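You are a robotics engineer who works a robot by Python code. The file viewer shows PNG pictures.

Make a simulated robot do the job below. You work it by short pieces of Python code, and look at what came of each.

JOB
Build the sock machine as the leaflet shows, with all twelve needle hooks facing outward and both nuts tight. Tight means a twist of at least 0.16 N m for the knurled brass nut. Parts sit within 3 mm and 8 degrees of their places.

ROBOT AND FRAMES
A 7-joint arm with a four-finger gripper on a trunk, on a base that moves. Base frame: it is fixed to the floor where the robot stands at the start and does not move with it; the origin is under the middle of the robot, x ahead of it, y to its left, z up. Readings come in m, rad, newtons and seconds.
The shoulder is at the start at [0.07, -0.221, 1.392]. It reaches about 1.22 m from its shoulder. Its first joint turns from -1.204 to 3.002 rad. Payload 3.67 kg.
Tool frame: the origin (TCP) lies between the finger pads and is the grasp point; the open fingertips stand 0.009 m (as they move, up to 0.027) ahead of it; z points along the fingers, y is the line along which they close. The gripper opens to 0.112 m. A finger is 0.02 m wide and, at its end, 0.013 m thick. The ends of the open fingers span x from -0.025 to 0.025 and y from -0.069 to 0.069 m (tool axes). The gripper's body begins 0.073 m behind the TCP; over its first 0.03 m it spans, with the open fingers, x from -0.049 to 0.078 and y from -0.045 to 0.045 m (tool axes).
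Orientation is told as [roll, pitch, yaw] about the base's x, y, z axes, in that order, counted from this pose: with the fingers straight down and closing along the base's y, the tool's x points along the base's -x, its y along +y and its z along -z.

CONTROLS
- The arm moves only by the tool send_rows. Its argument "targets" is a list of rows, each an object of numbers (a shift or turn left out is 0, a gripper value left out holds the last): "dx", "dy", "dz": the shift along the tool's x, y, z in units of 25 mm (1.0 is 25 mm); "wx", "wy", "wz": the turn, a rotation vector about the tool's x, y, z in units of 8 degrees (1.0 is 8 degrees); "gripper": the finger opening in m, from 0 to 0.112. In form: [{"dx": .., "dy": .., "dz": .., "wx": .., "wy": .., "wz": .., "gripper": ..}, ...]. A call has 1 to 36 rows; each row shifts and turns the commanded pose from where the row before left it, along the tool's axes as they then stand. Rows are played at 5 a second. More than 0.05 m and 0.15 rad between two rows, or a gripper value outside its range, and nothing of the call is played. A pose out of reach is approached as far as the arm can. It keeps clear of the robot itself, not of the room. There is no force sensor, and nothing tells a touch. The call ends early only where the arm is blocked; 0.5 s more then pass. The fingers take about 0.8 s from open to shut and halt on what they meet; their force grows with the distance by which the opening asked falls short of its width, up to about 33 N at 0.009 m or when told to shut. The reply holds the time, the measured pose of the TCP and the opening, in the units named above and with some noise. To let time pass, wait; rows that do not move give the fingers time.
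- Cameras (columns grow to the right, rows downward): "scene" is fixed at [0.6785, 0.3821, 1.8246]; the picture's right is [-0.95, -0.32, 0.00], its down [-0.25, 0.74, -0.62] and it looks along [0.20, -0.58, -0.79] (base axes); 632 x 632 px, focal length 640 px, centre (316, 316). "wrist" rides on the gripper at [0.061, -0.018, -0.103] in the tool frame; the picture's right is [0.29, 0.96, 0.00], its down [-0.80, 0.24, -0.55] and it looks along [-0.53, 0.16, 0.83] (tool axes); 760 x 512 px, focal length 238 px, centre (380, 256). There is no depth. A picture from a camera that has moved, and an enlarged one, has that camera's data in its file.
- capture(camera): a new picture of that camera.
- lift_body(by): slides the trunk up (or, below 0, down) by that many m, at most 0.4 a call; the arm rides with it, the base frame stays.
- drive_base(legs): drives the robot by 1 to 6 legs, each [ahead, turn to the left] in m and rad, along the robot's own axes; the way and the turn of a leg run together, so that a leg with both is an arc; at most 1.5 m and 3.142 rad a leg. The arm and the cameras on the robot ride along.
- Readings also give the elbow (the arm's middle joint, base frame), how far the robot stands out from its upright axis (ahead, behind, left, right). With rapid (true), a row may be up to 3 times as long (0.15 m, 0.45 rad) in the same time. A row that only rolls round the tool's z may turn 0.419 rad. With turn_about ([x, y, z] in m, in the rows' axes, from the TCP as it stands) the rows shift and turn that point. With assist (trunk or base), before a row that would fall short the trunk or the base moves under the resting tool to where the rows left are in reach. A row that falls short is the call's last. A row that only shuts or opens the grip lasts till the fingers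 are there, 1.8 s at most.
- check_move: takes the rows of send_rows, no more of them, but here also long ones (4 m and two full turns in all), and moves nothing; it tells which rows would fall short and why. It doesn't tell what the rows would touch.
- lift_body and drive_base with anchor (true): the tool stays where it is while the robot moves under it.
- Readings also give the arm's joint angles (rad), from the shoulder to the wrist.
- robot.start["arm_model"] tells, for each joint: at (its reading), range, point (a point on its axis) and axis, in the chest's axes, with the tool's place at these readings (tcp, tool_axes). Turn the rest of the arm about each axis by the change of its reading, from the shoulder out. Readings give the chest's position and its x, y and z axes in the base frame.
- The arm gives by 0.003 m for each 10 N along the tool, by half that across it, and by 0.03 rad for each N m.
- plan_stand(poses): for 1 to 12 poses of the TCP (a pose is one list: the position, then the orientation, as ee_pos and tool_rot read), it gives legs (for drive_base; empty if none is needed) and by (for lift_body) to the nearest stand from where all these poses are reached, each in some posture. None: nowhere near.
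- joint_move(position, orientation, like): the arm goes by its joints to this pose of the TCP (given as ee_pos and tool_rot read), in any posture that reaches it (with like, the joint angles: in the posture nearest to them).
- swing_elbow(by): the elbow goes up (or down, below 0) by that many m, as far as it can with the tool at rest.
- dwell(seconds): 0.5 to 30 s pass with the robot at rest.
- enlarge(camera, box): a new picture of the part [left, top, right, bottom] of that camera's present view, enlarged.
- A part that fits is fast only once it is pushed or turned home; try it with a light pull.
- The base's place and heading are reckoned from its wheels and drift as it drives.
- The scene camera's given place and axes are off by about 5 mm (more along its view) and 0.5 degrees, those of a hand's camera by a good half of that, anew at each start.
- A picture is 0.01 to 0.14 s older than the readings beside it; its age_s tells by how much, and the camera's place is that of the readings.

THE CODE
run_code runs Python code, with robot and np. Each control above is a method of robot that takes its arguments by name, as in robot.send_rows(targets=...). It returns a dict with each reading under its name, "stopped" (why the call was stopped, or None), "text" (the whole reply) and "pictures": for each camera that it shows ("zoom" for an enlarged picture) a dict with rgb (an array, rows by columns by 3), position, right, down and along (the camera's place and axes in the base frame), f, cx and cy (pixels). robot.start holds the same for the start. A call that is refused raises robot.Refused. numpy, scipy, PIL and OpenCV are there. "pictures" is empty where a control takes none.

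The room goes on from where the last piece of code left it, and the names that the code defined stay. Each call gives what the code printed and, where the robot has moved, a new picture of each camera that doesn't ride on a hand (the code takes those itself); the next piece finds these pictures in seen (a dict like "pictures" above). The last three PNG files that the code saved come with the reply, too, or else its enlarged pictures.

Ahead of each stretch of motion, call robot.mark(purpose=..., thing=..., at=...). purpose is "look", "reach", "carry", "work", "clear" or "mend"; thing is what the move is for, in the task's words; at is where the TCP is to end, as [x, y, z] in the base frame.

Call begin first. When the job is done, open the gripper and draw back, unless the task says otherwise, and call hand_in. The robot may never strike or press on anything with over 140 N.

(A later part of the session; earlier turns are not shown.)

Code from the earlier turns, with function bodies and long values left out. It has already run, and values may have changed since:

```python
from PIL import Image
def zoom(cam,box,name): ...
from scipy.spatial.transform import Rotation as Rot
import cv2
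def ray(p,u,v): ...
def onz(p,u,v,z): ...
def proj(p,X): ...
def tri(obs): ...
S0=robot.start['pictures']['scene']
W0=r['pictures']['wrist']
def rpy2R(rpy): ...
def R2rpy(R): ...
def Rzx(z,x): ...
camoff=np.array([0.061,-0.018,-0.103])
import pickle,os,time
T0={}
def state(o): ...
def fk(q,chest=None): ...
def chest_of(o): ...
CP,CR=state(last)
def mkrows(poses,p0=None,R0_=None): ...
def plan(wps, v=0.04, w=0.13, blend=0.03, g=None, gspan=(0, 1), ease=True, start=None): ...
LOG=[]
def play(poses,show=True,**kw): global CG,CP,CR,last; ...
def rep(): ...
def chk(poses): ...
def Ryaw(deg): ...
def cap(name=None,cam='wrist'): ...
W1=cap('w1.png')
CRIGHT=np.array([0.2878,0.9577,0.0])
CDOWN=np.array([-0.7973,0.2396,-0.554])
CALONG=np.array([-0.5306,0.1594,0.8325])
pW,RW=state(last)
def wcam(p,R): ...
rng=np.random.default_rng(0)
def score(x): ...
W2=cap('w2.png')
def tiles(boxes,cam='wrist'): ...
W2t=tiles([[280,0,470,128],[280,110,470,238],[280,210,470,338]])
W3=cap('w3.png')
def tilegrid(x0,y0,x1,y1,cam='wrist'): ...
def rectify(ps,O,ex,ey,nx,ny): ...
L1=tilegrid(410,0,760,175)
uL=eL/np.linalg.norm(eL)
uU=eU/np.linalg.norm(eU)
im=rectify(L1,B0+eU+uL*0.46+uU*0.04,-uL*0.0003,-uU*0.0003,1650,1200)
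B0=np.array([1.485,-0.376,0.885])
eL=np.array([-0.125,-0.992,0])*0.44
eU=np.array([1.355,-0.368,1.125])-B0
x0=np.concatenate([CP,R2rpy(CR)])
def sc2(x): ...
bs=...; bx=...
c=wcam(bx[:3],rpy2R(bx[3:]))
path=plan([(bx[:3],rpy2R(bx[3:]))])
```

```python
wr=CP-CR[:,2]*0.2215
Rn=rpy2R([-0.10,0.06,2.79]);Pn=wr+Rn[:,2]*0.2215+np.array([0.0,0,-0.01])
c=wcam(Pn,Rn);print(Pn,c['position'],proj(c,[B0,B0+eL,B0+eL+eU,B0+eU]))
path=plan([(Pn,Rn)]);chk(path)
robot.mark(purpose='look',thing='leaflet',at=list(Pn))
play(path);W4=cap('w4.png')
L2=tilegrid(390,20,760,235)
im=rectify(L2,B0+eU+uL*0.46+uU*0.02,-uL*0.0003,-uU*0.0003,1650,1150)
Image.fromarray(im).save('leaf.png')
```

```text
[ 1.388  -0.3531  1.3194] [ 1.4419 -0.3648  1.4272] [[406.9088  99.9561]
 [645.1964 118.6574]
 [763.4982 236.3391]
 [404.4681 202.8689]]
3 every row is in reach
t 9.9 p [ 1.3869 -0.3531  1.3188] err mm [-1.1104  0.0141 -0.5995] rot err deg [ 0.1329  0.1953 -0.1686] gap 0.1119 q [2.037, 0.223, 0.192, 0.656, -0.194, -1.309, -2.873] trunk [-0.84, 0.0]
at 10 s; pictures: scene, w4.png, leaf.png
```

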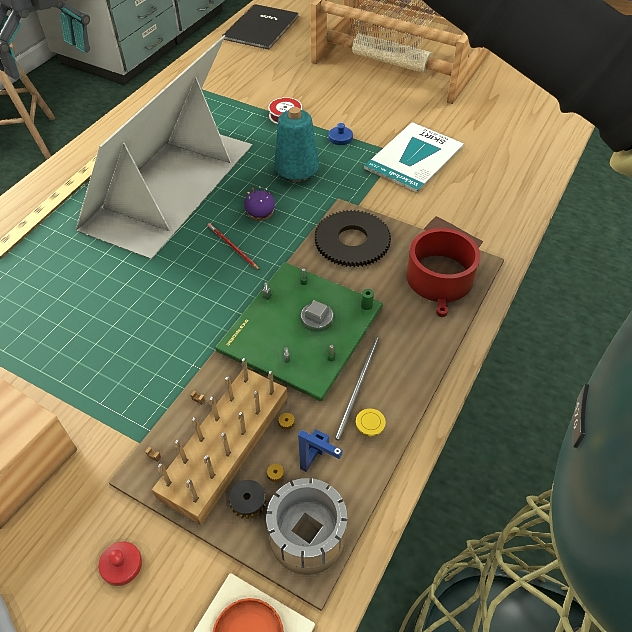

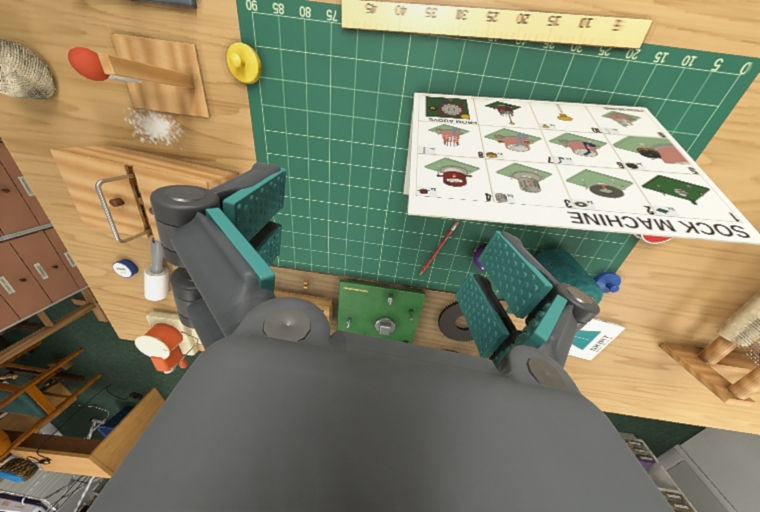

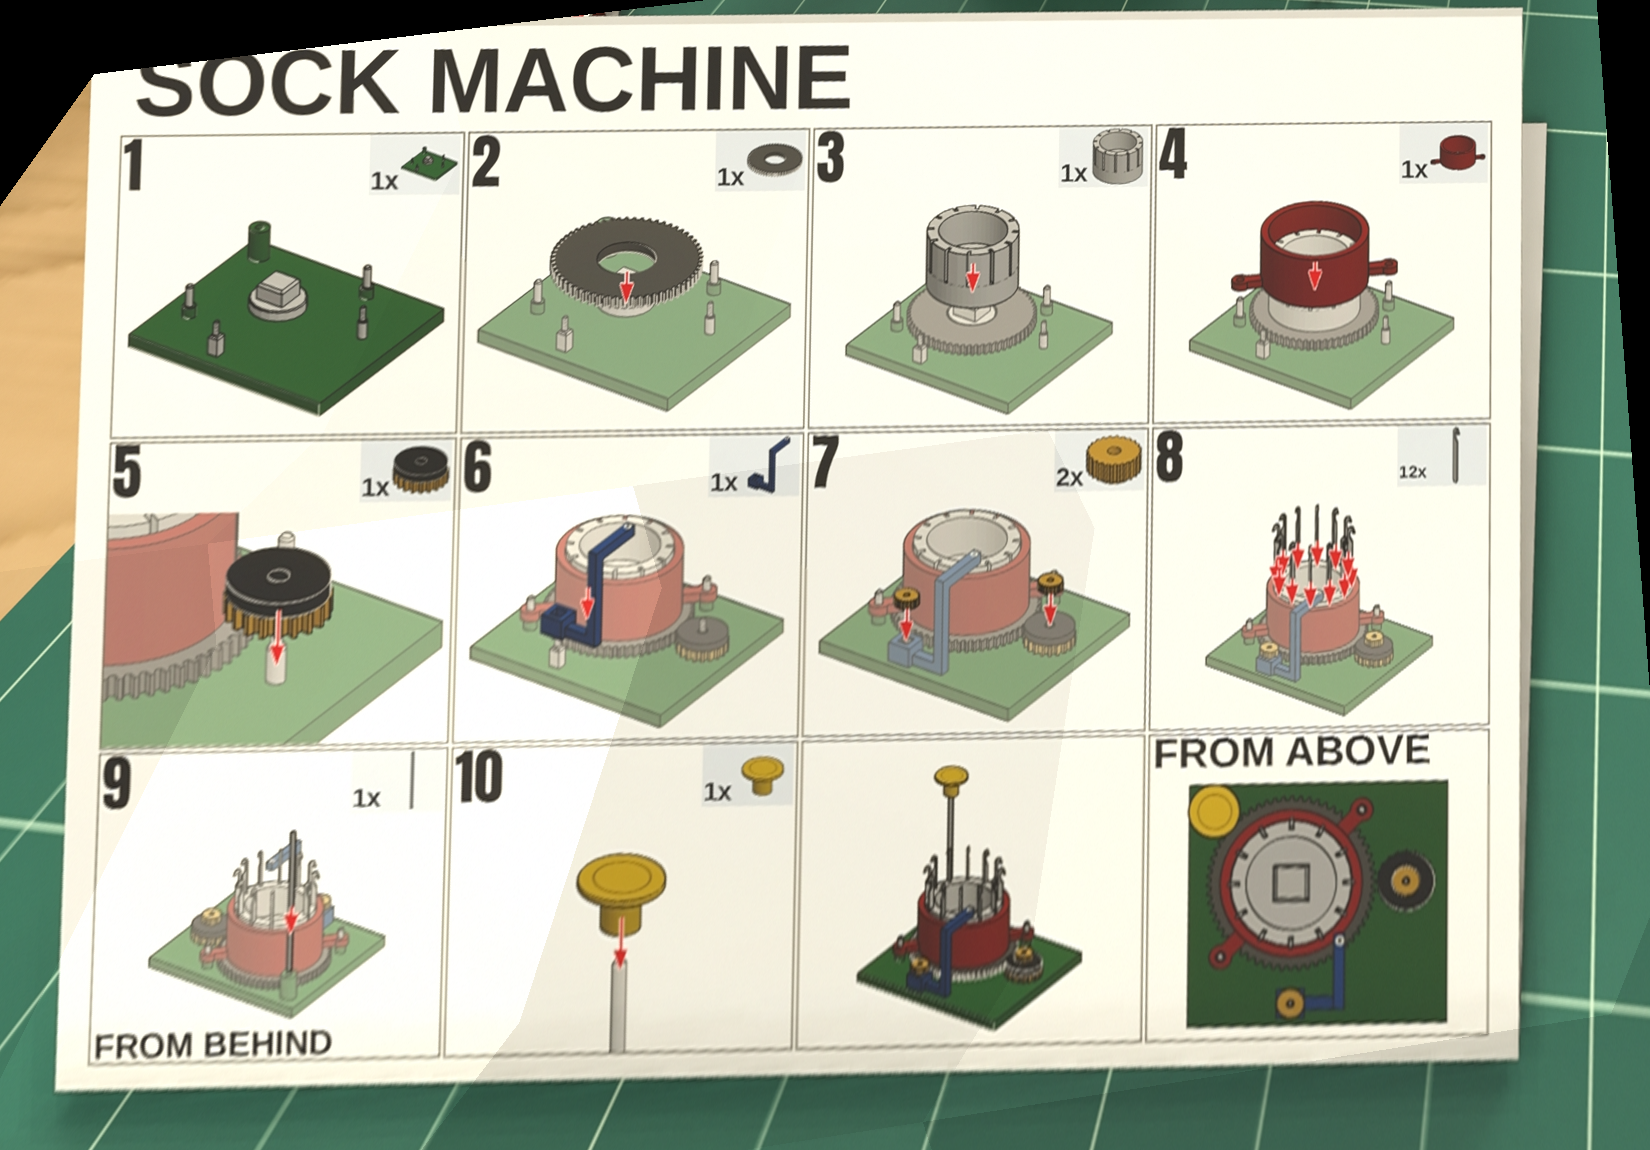

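```python
OL=B0+eU+uL*0.46+uU*0.02
def panel(x0,y0,x1,y1,s=3,src=None):
    return rectify(L2 if src is None else src,OL-uL*0.0003*x0-uU*0.0003*y0,-uL*0.0003/s,-uU*0.0003/s,int((x1-x0)*s),int((y1-y0)*s))
Image.fromarray(panel(800,730,1500,1060,2.4)).save('p1.png')
Image.fromarray(panel(800,425,1500,740,2.4)).save('p2.png')
Image.fromarray(panel(100,425,800,750,2.4)).save('p3.png')
```

```text
at 10 s; pictures: p1.png, p2.png, p3.png
```

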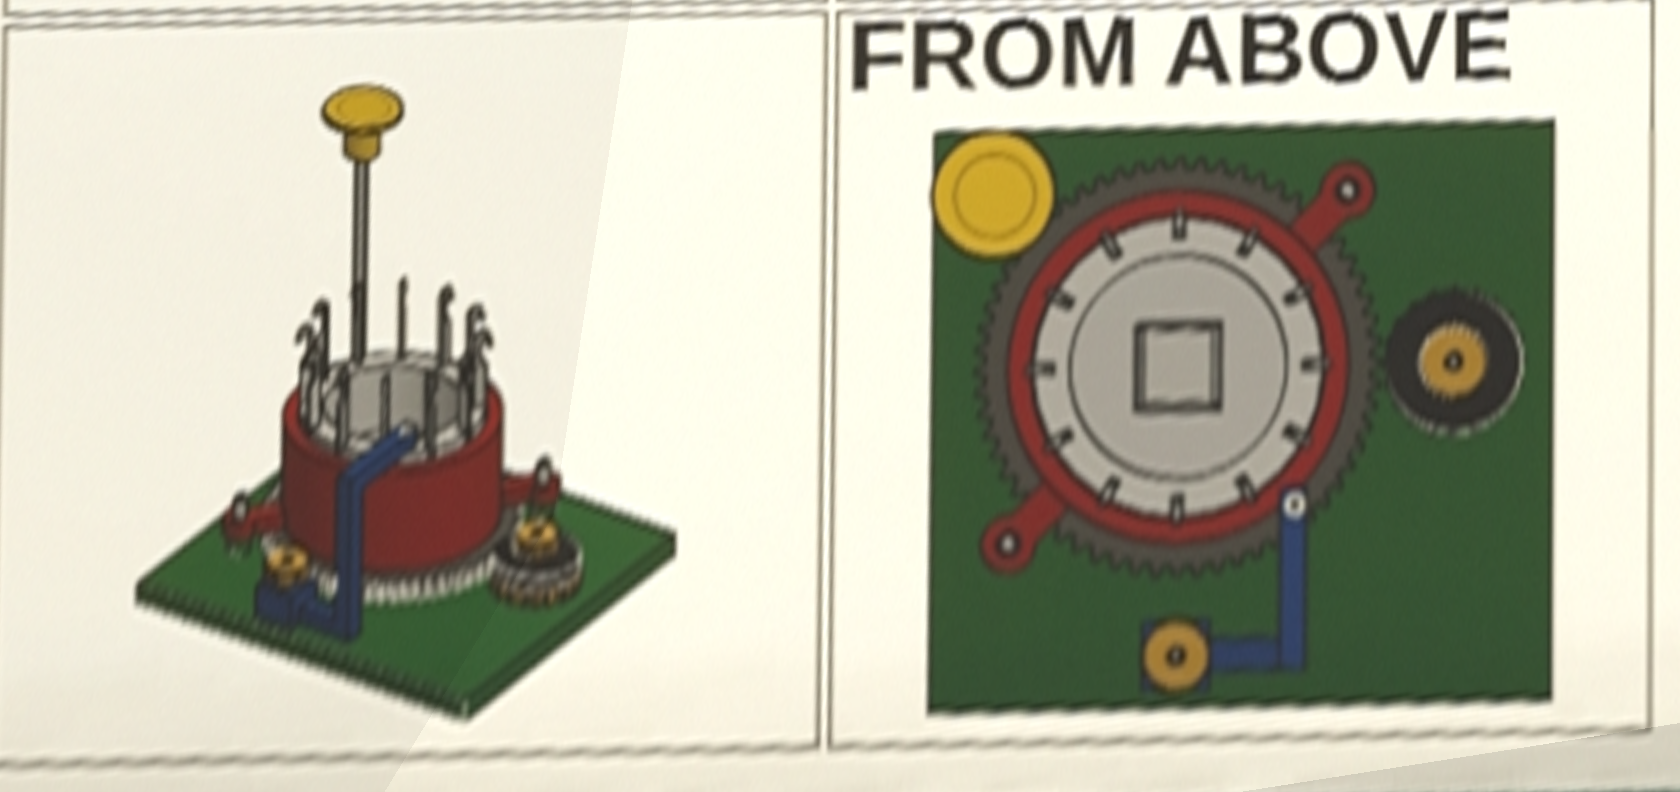

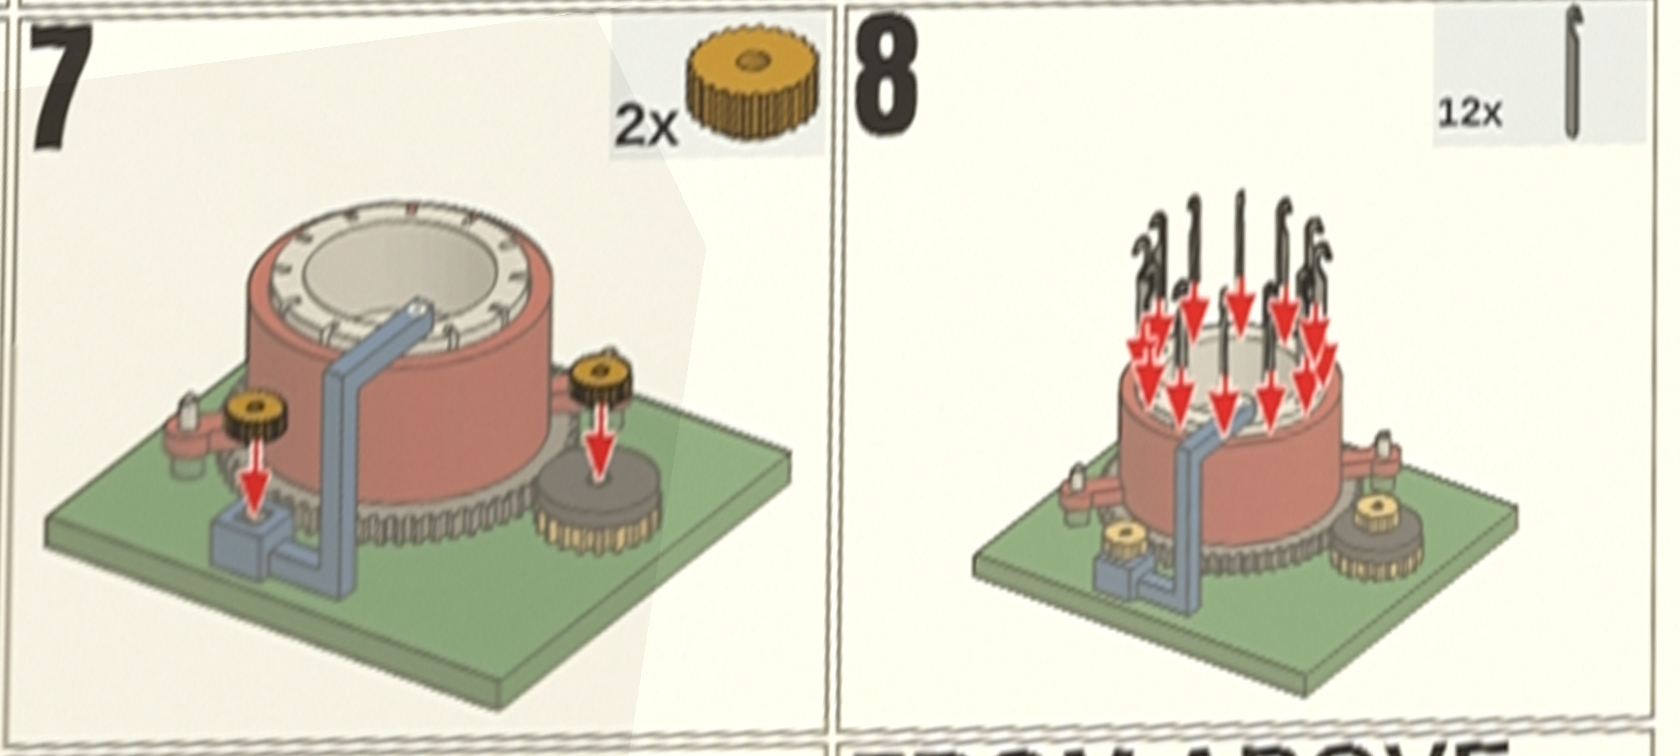

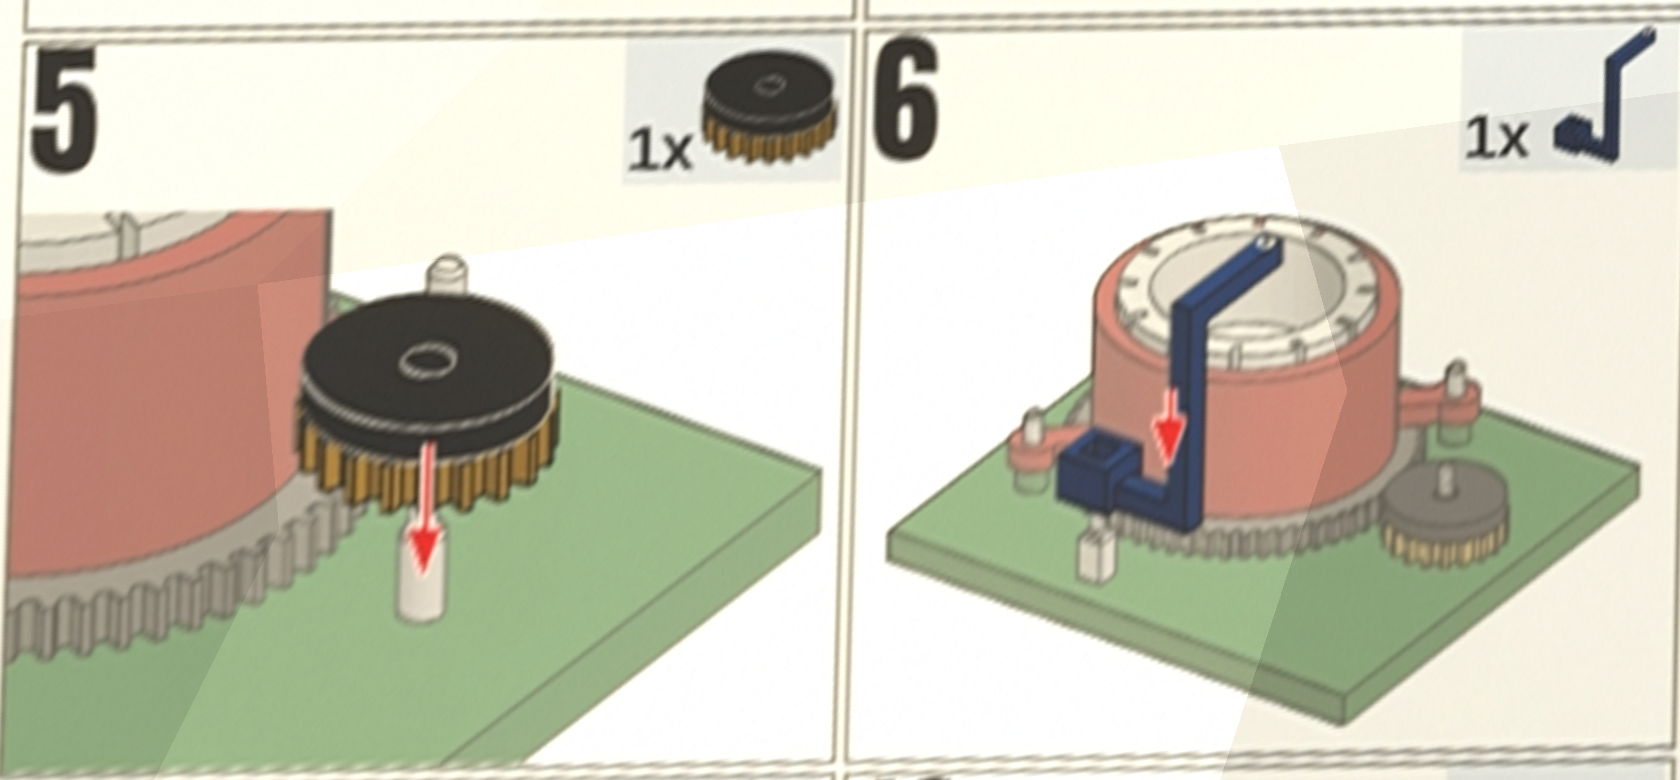

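```python
t=time.time()
for i in range(4):
    p=cap();print(p['position'],p['along'],p['age_s'])
print(time.time()-t);t=time.time()
zz=tiles([[320,260,446,345],[270,160,523,330],[0,0,760,512]]);print(time.time()-t,[(z['f'],z['cx'],z['cy'],z['position']) for z in zz])
for i,z in enumerate(W2t): Image.fromarray(z['rgb']).save(f'p{i+1}.png')
```

```text
[ 1.4428 -0.3633  1.4244] [-0.4766  0.0951 -0.8739] 0.022
[ 1.4428 -0.3633  1.4244] [-0.4766  0.0951 -0.8739] 0.022
[ 1.4428 -0.3633  1.4244] [-0.4766  0.0951 -0.8739] 0.022
[ 1.4428 -0.3633  1.4244] [-0.4766  0.0951 -0.8739] 0.022
2.439862012863159
2.0193190574645996 [(1430.7, 361.9, -24.1, array([ 1.4428, -0.3633,  1.4244])), (713.5, 330.4, 289.0, array([ 1.4428, -0.3633,  1.4244])), (237.5, 380.0, 256.0, array([ 1.4428, -0.3633,  1.4244]))]
at 10 s; pictures: p1.png, p2.png, p3.png
```

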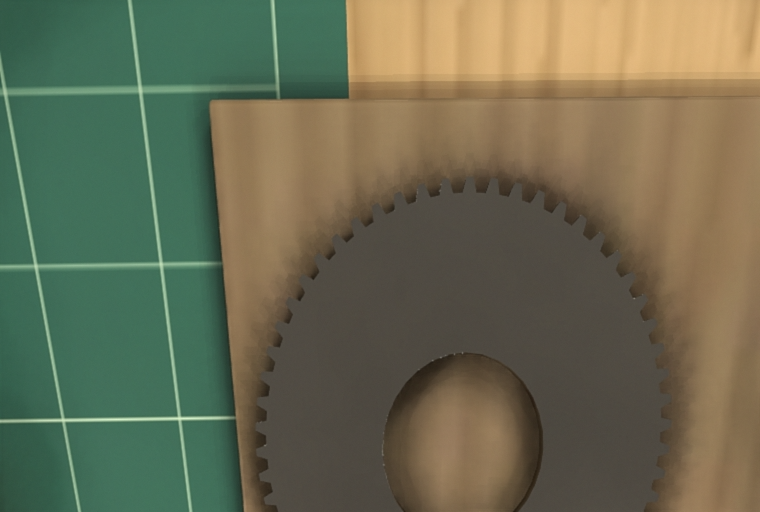

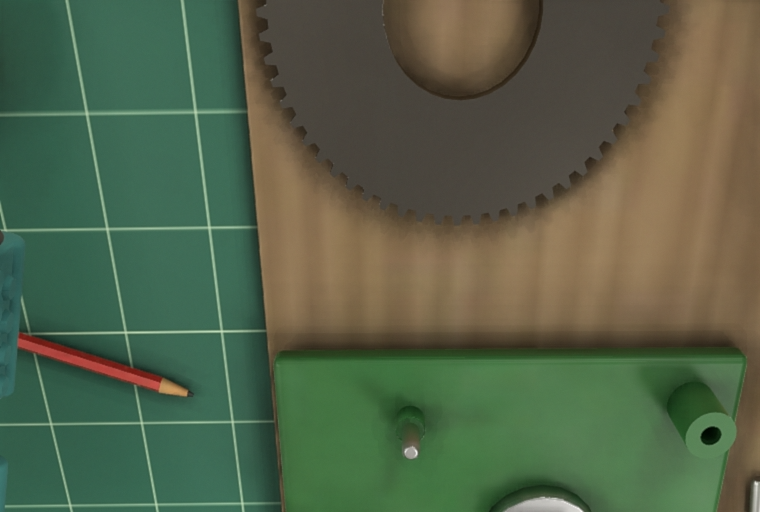

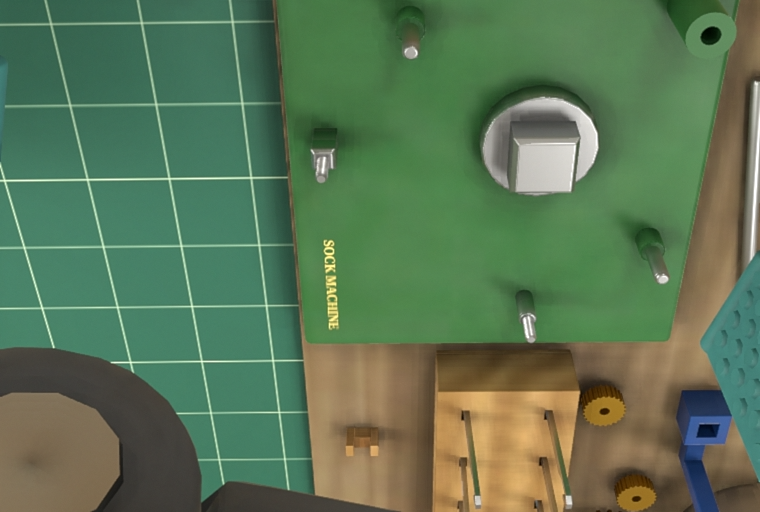

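```python
def campose2tool(p):
    Rc=np.stack([p['right'],p['down'],p['along']],1);Rn=np.stack([CRIGHT,CDOWN,CALONG],1)
    R=Rot.from_matrix(Rc@np.linalg.inv(Rn)).as_matrix()
    return p['position']-R@camoff,R
for i in range(4):
    o=robot.dwell(seconds=0.5);p=cap();a,b=campose2tool(p);f_=fk(o['joint angles'],chest_of(o))
    print(o['time_s'],o['ee_pos'],o['tool_rot'],'cam',a,R2rpy(b),'fk',f_[0],R2rpy(f_[1]),o['joint angles'],o['chest position'],o['chest axes'][0],o['robot x, y, heading'])
print(CP,R2rpy(CR))
last=o
```

```text
10.4 [1.3871, -0.3535, 1.3187] [-0.1, 0.059, 2.788] cam [ 1.3889 -0.352   1.3165] [-0.0999  0.0602  2.788 ] fk [ 1.3872 -0.353   1.3188] [-0.1005  0.0616  2.7868] [2.037, 0.225, 0.192, 0.656, -0.195, -1.307, -2.873] [0.3499, 0.0024, 1.3921] [1.0, -0.0008, -0.0003] [0.3486, 0.003, 0.001]
10.9 [1.3871, -0.3534, 1.3187] [-0.1, 0.059, 2.788] cam [ 1.3889 -0.3517  1.3165] [-0.1     0.0603  2.788 ] fk [ 1.3867 -0.3527  1.3179] [-0.0999  0.0597  2.7873] [2.037, 0.225, 0.192, 0.658, -0.195, -1.307, -2.873] [0.3499, 0.0024, 1.3921] [1.0, -0.0008, -0.0003] [0.3486, 0.003, 0.001]
11.4 [1.3871, -0.3534, 1.3188] [-0.1, 0.059, 2.788] cam [ 1.3889 -0.3518  1.3166] [-0.1     0.0604  2.7881] fk [ 1.3868 -0.3526  1.3179] [-0.0999  0.0597  2.7873] [2.037, 0.225, 0.192, 0.658, -0.195, -1.307, -2.873] [0.35, 0.0025, 1.3921] [1.0, -0.0008, -0.0003] [0.3486, 0.003, 0.001]
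11.9 [1.3871, -0.3533, 1.3188] [-0.1, 0.059, 2.788] cam [ 1.3889 -0.3518  1.3166] [-0.1     0.0603  2.7881] fk [ 1.3868 -0.3526  1.3179] [-0.0999  0.0597  2.7873] [2.037, 0.225, 0.192, 0.658, -0.195, -1.307, -2.873] [0.35, 0.0025, 1.3921] [1.0, -0.0008, -0.0003] [0.3486, 0.003, 0.001]
[ 1.388  -0.3531  1.3194] [-0.1   0.06  2.79]
at 12 s; pictures: scene
```

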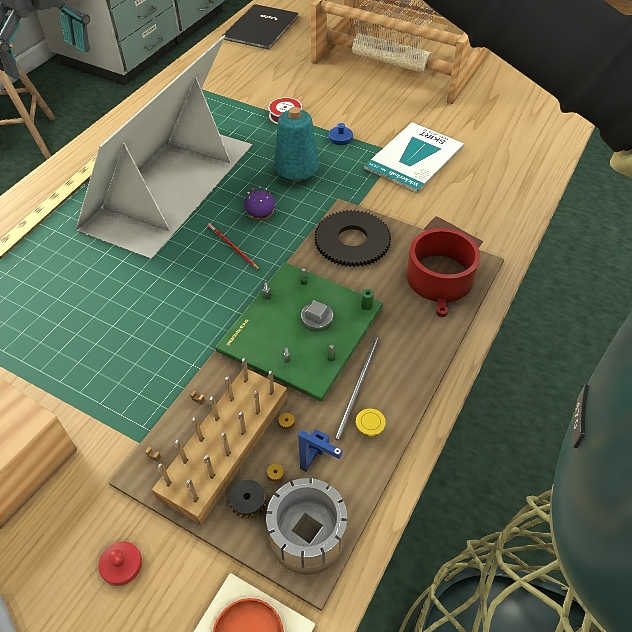

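```python
for nm,W,(pp,rr) in [('W0',W0,(robot.start['ee_pos'],robot.start['tool_rot'])),('W1',W1,(pW,R2rpy(RW))),('W2',W2,LOG[0][2:4]),('W3',W3,LOG[1][2:4]),('W4',W4,LOG[2][2:4]),('now',p,(o['ee_pos'],o['tool_rot']))]:
    R=rpy2R(rr);a,b=campose2tool(W)
    print(nm,'tool off',R.T@(W['position']-pp),'base diff mm',(a-pp)*1000,'rot diff mrad',Rot.from_matrix(b@R.T).as_rotvec()*1000)
print(robot.capture(camera='wrist')['text'])
import glob
print(sorted(glob.glob('*'))[-8:])
```

```text
W0 tool off [ 0.0605 -0.0182 -0.1036] base diff mm [ 0.4974 -0.103   0.6154] rot diff mrad [0.9344 0.0232 0.0129]
W1 tool off [ 0.062  -0.0186 -0.1022] base diff mm [-0.9468 -0.6883 -0.7489] rot diff mrad [-0.4913 -0.3904 -0.7155]
W2 tool off [ 0.0605 -0.0193 -0.1033] base diff mm [ 1.4151 -0.3567  0.1589] rot diff mrad [-2.1162  0.6936 -0.8757]
W3 tool off [ 0.0624 -0.019  -0.103 ] base diff mm [ 1.6027  0.0994 -0.2481] rot diff mrad [-3.308  -0.2866  1.9983]
W4 tool off [ 0.0618 -0.0201 -0.1008] base diff mm [ 1.8626  1.5682 -2.0823] rot diff mrad [-2.108  -2.1502  1.2893]
now tool off [ 0.0619 -0.0199 -0.1006] base diff mm [ 1.8331  1.5482 -2.1698] rot diff mrad [-0.4604 -1.2335  0.0612]
taken
['w0.png', 'w1.png', 'w2.png', 'w3.png', 'w4.png', 'z1.png', 'z2.png', 'z3.png']
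at 12 s; pictures: none, as the robot has not moved
```

```python
def sheet(ims,name,cols=2):
    ims=[i['rgb'] if isinstance(i,dict) else i for i in ims]
    h=max(i.shape[0] for i in ims);w=max(i.shape[1] for i in ims);rows=(len(ims)+cols-1)//cols
    out=np.zeros((rows*h,cols*w,3),np.uint8)
    for k,i in enumerate(ims): out[(k//cols)*h:(k//cols)*h+i.shape[0],(k%cols)*w:(k%cols)*w+i.shape[1]]=i
    Image.fromarray(out).save(name)
sheet([T0[k] for k in ('hub','stA','sock','stB')],'p1.png')
sheet([T0[k] for k in ('gear','red','cyl','pin')],'p2.png')
sheet([T0[k] for k in ('nuts','carr','yel','rack2')],'p3.png')
```

```text
at 12 s; pictures: p1.png, p2.png, p3.png
```

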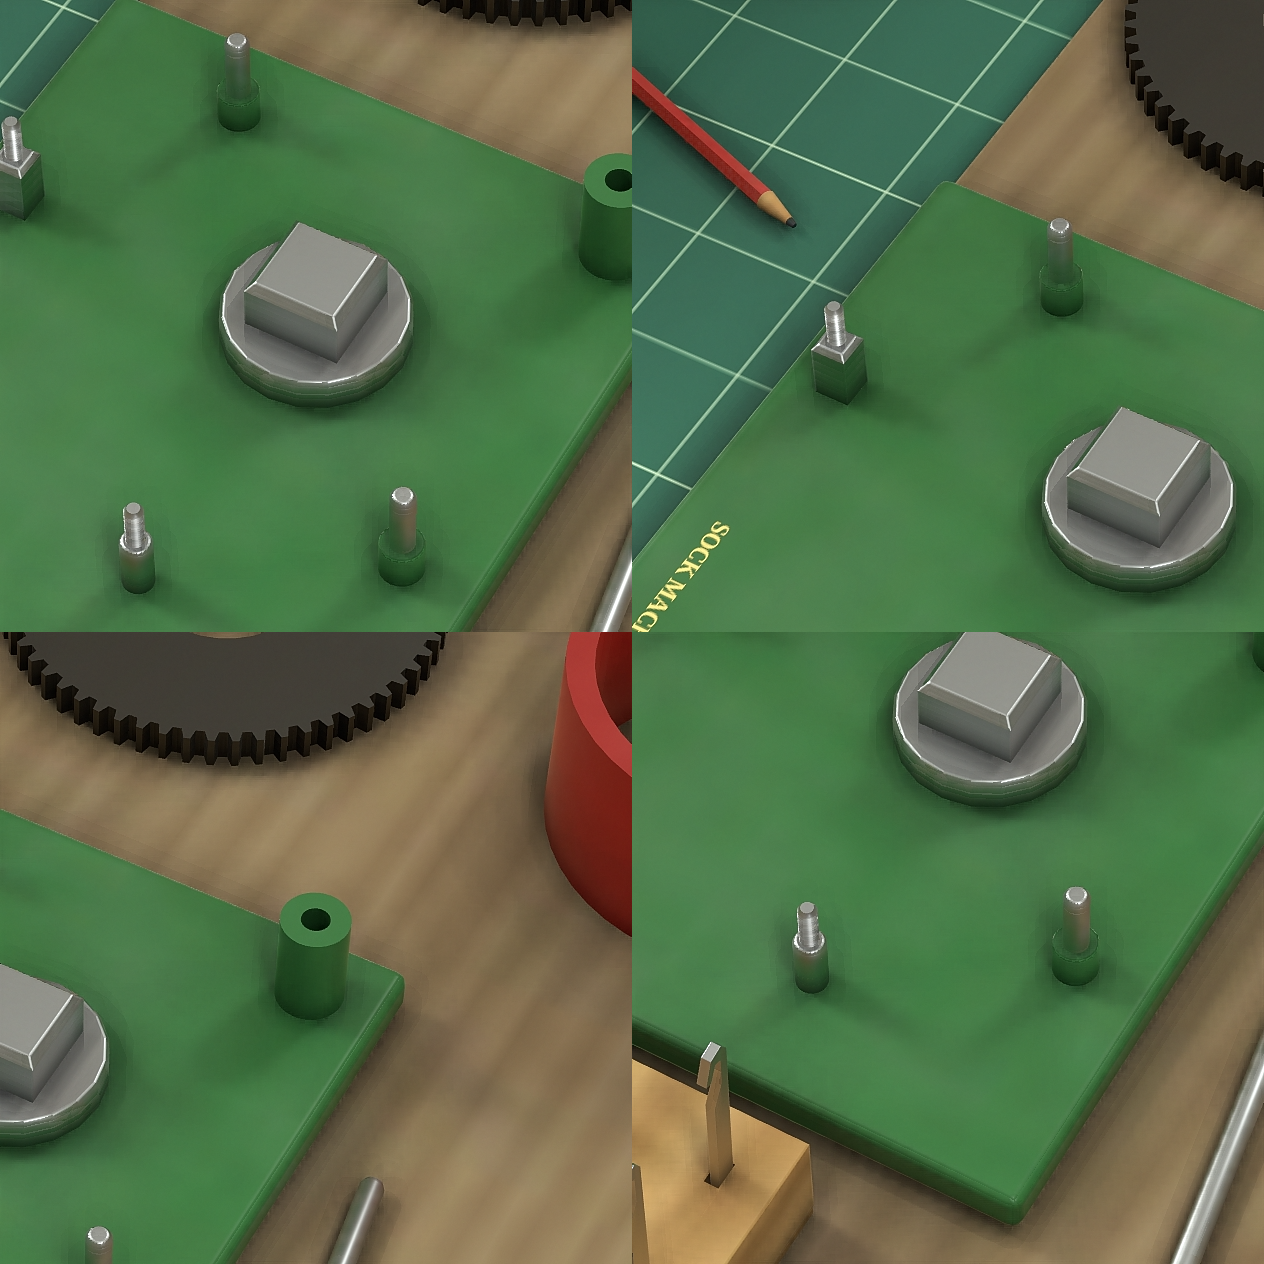

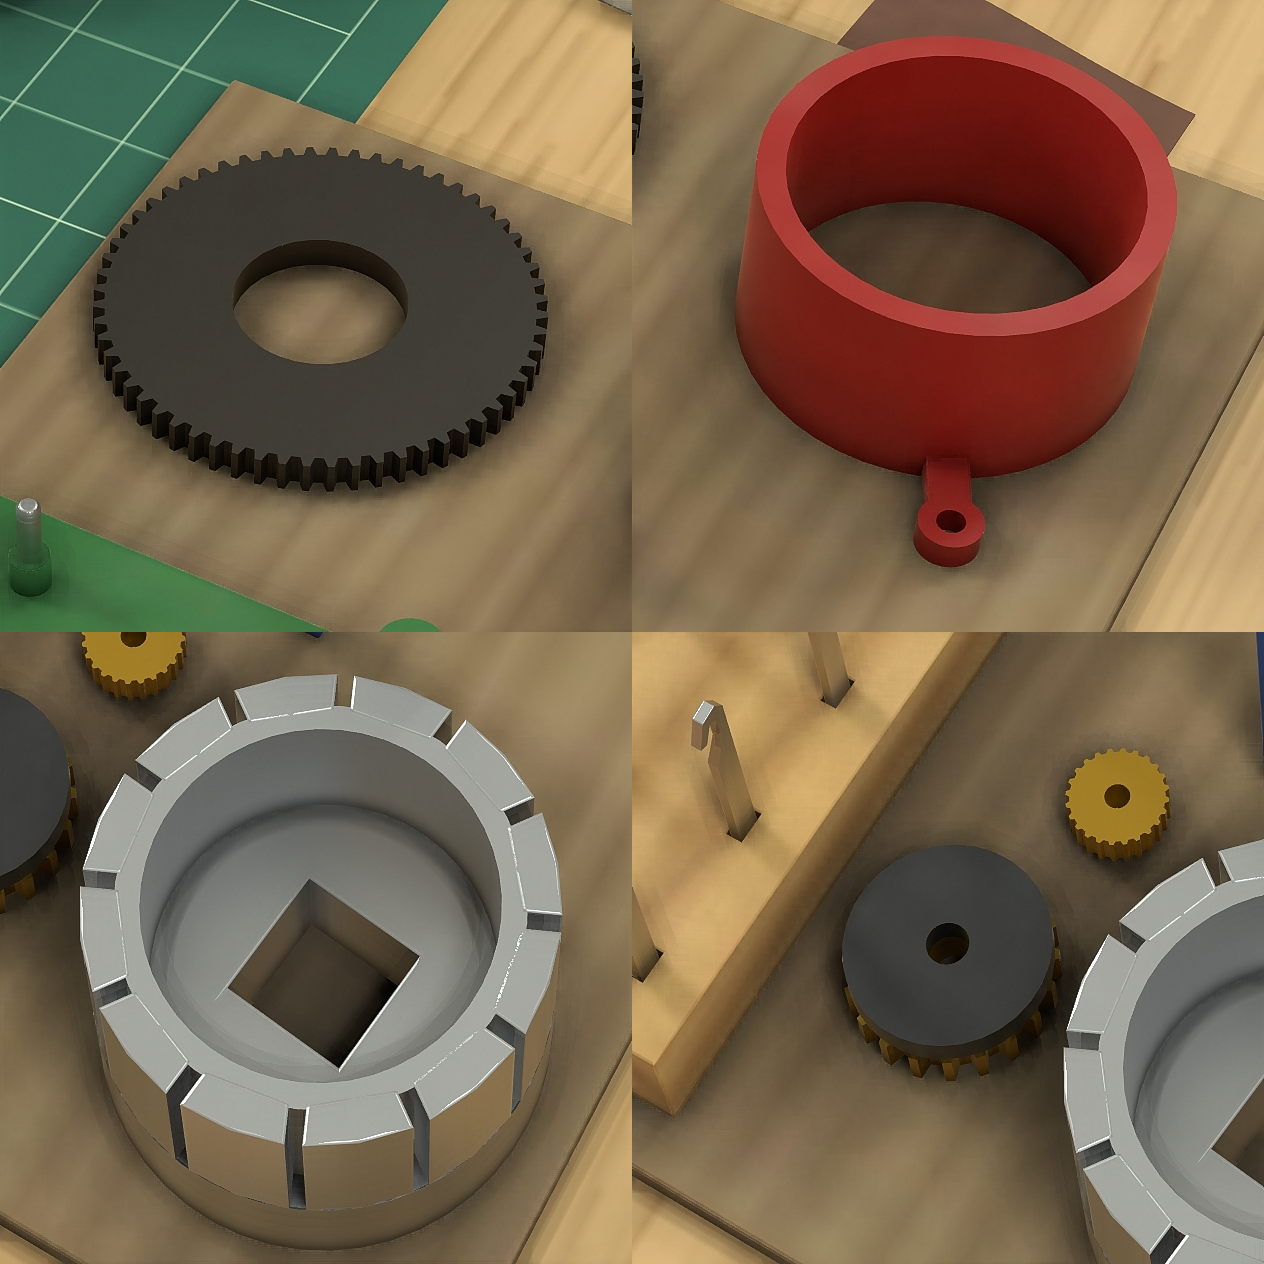

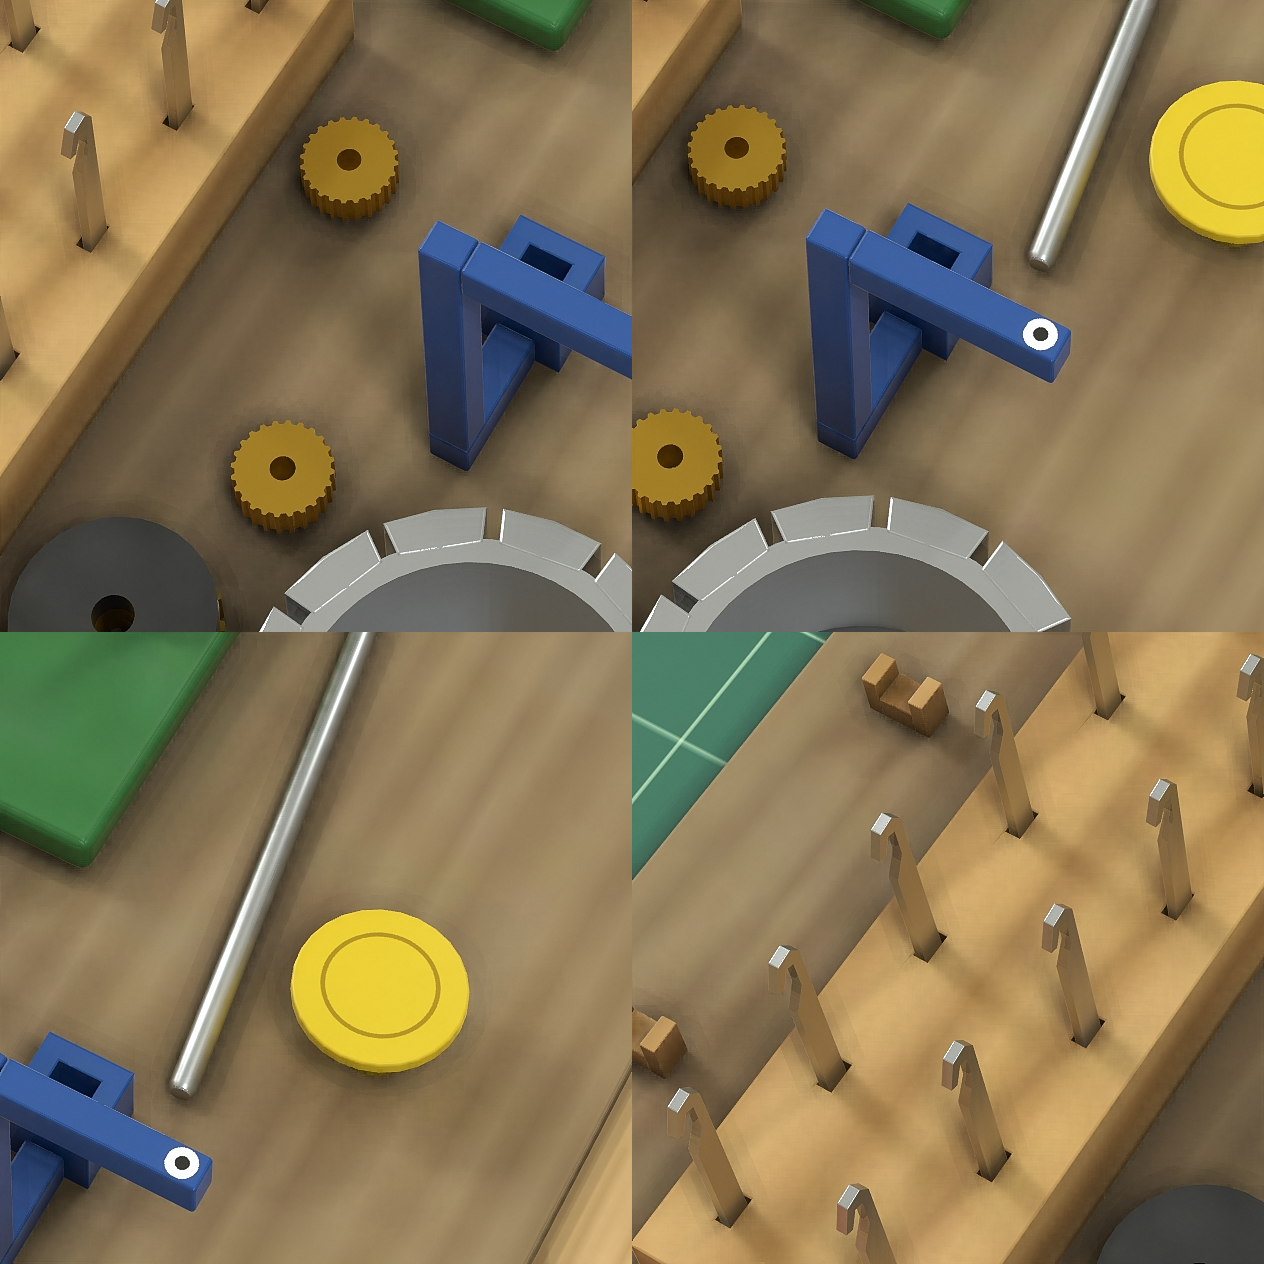

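```python
for uv in [(87,113),(196,112),(107,229),(210,228),(126,332),(222,331)]: print(onz(W2t[1],*uv,0.886))
for uv in [(853-632,61),(959-632,105),(807-632,118),(914-632,161),(868-632,221),(712-632,231),(821-632,279)]: print('S',onz(T0['stA'],*uv,0.886))
SM=tilegrid(0,90,390,440,'scene')
print(len(SM))
```

```text
[ 1.0893 -0.5285  0.886 ]
[ 1.0453 -0.5206  0.886 ]
[ 1.0975 -0.4834  0.886 ]
[ 1.0531 -0.4755  0.886 ]
[ 1.1052 -0.4379  0.886 ]
[ 1.0612 -0.4301  0.886 ]
S [ 1.0694 -0.4639  0.886 ]
S [ 1.0277 -0.4562  0.886 ]
S [ 1.0743 -0.4338  0.886 ]
S [ 1.0329 -0.4269  0.886 ]
S [ 1.0376 -0.3966  0.886 ]
S [ 1.0847 -0.3758  0.886 ]
S [ 1.0428 -0.3678  0.886 ]
16
at 12 s; pictures: 108_zoom.png, 109_zoom.png, 110_zoom.png
```

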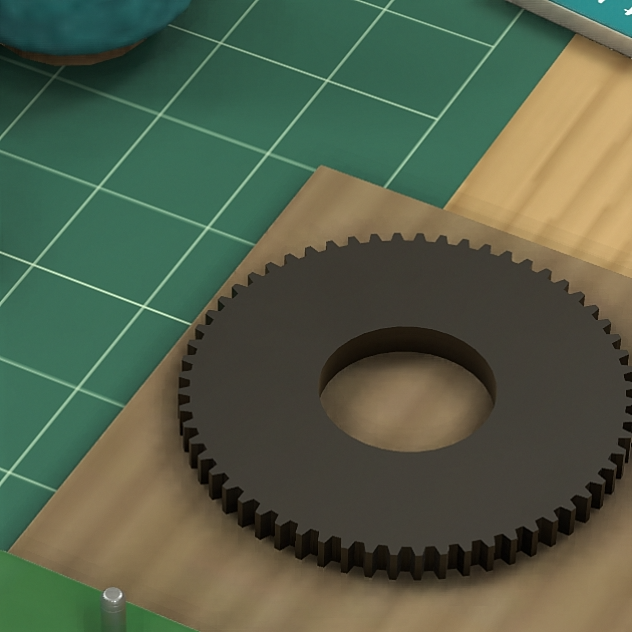

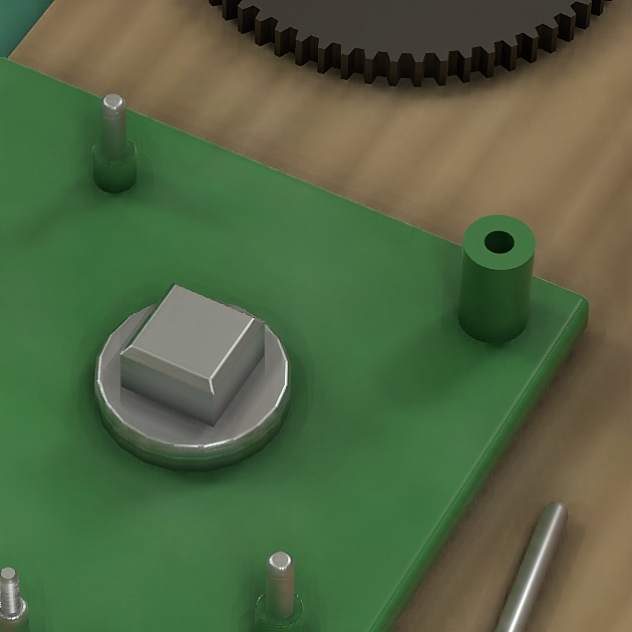

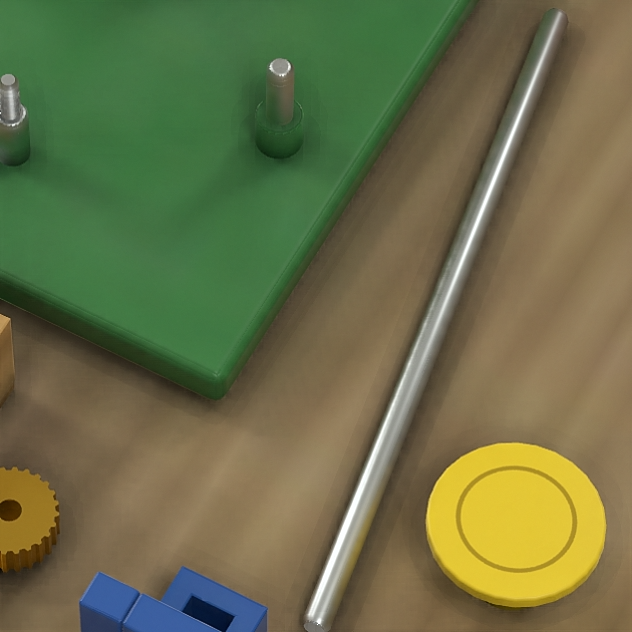

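```python
def topview(ps,x0,x1,y0,y1,z,res=0.001):
    # picture: right = -y, up = +x
    return rectify(ps,np.array([x1,y1,z]),np.array([0,-res,0]),np.array([-res,0,0]),int((y1-y0)/res),int((x1-x0)/res))
a=topview([S0]+SM+list(T0.values()),0.6,1.55,-0.85,0.2,0.886,0.0012)
b=topview([W2]+W2t,0.6,1.55,-0.85,0.2,0.886,0.0012)
c=topview([W3]+L1,0.6,1.55,-0.85,0.2,0.886,0.0012)
d=topview([W4]+L2,0.6,1.55,-0.85,0.2,0.886,0.0012)
sheet([a,b,c,d],'p1.png')
```

```text
at 12 s; pictures: p1.png
```

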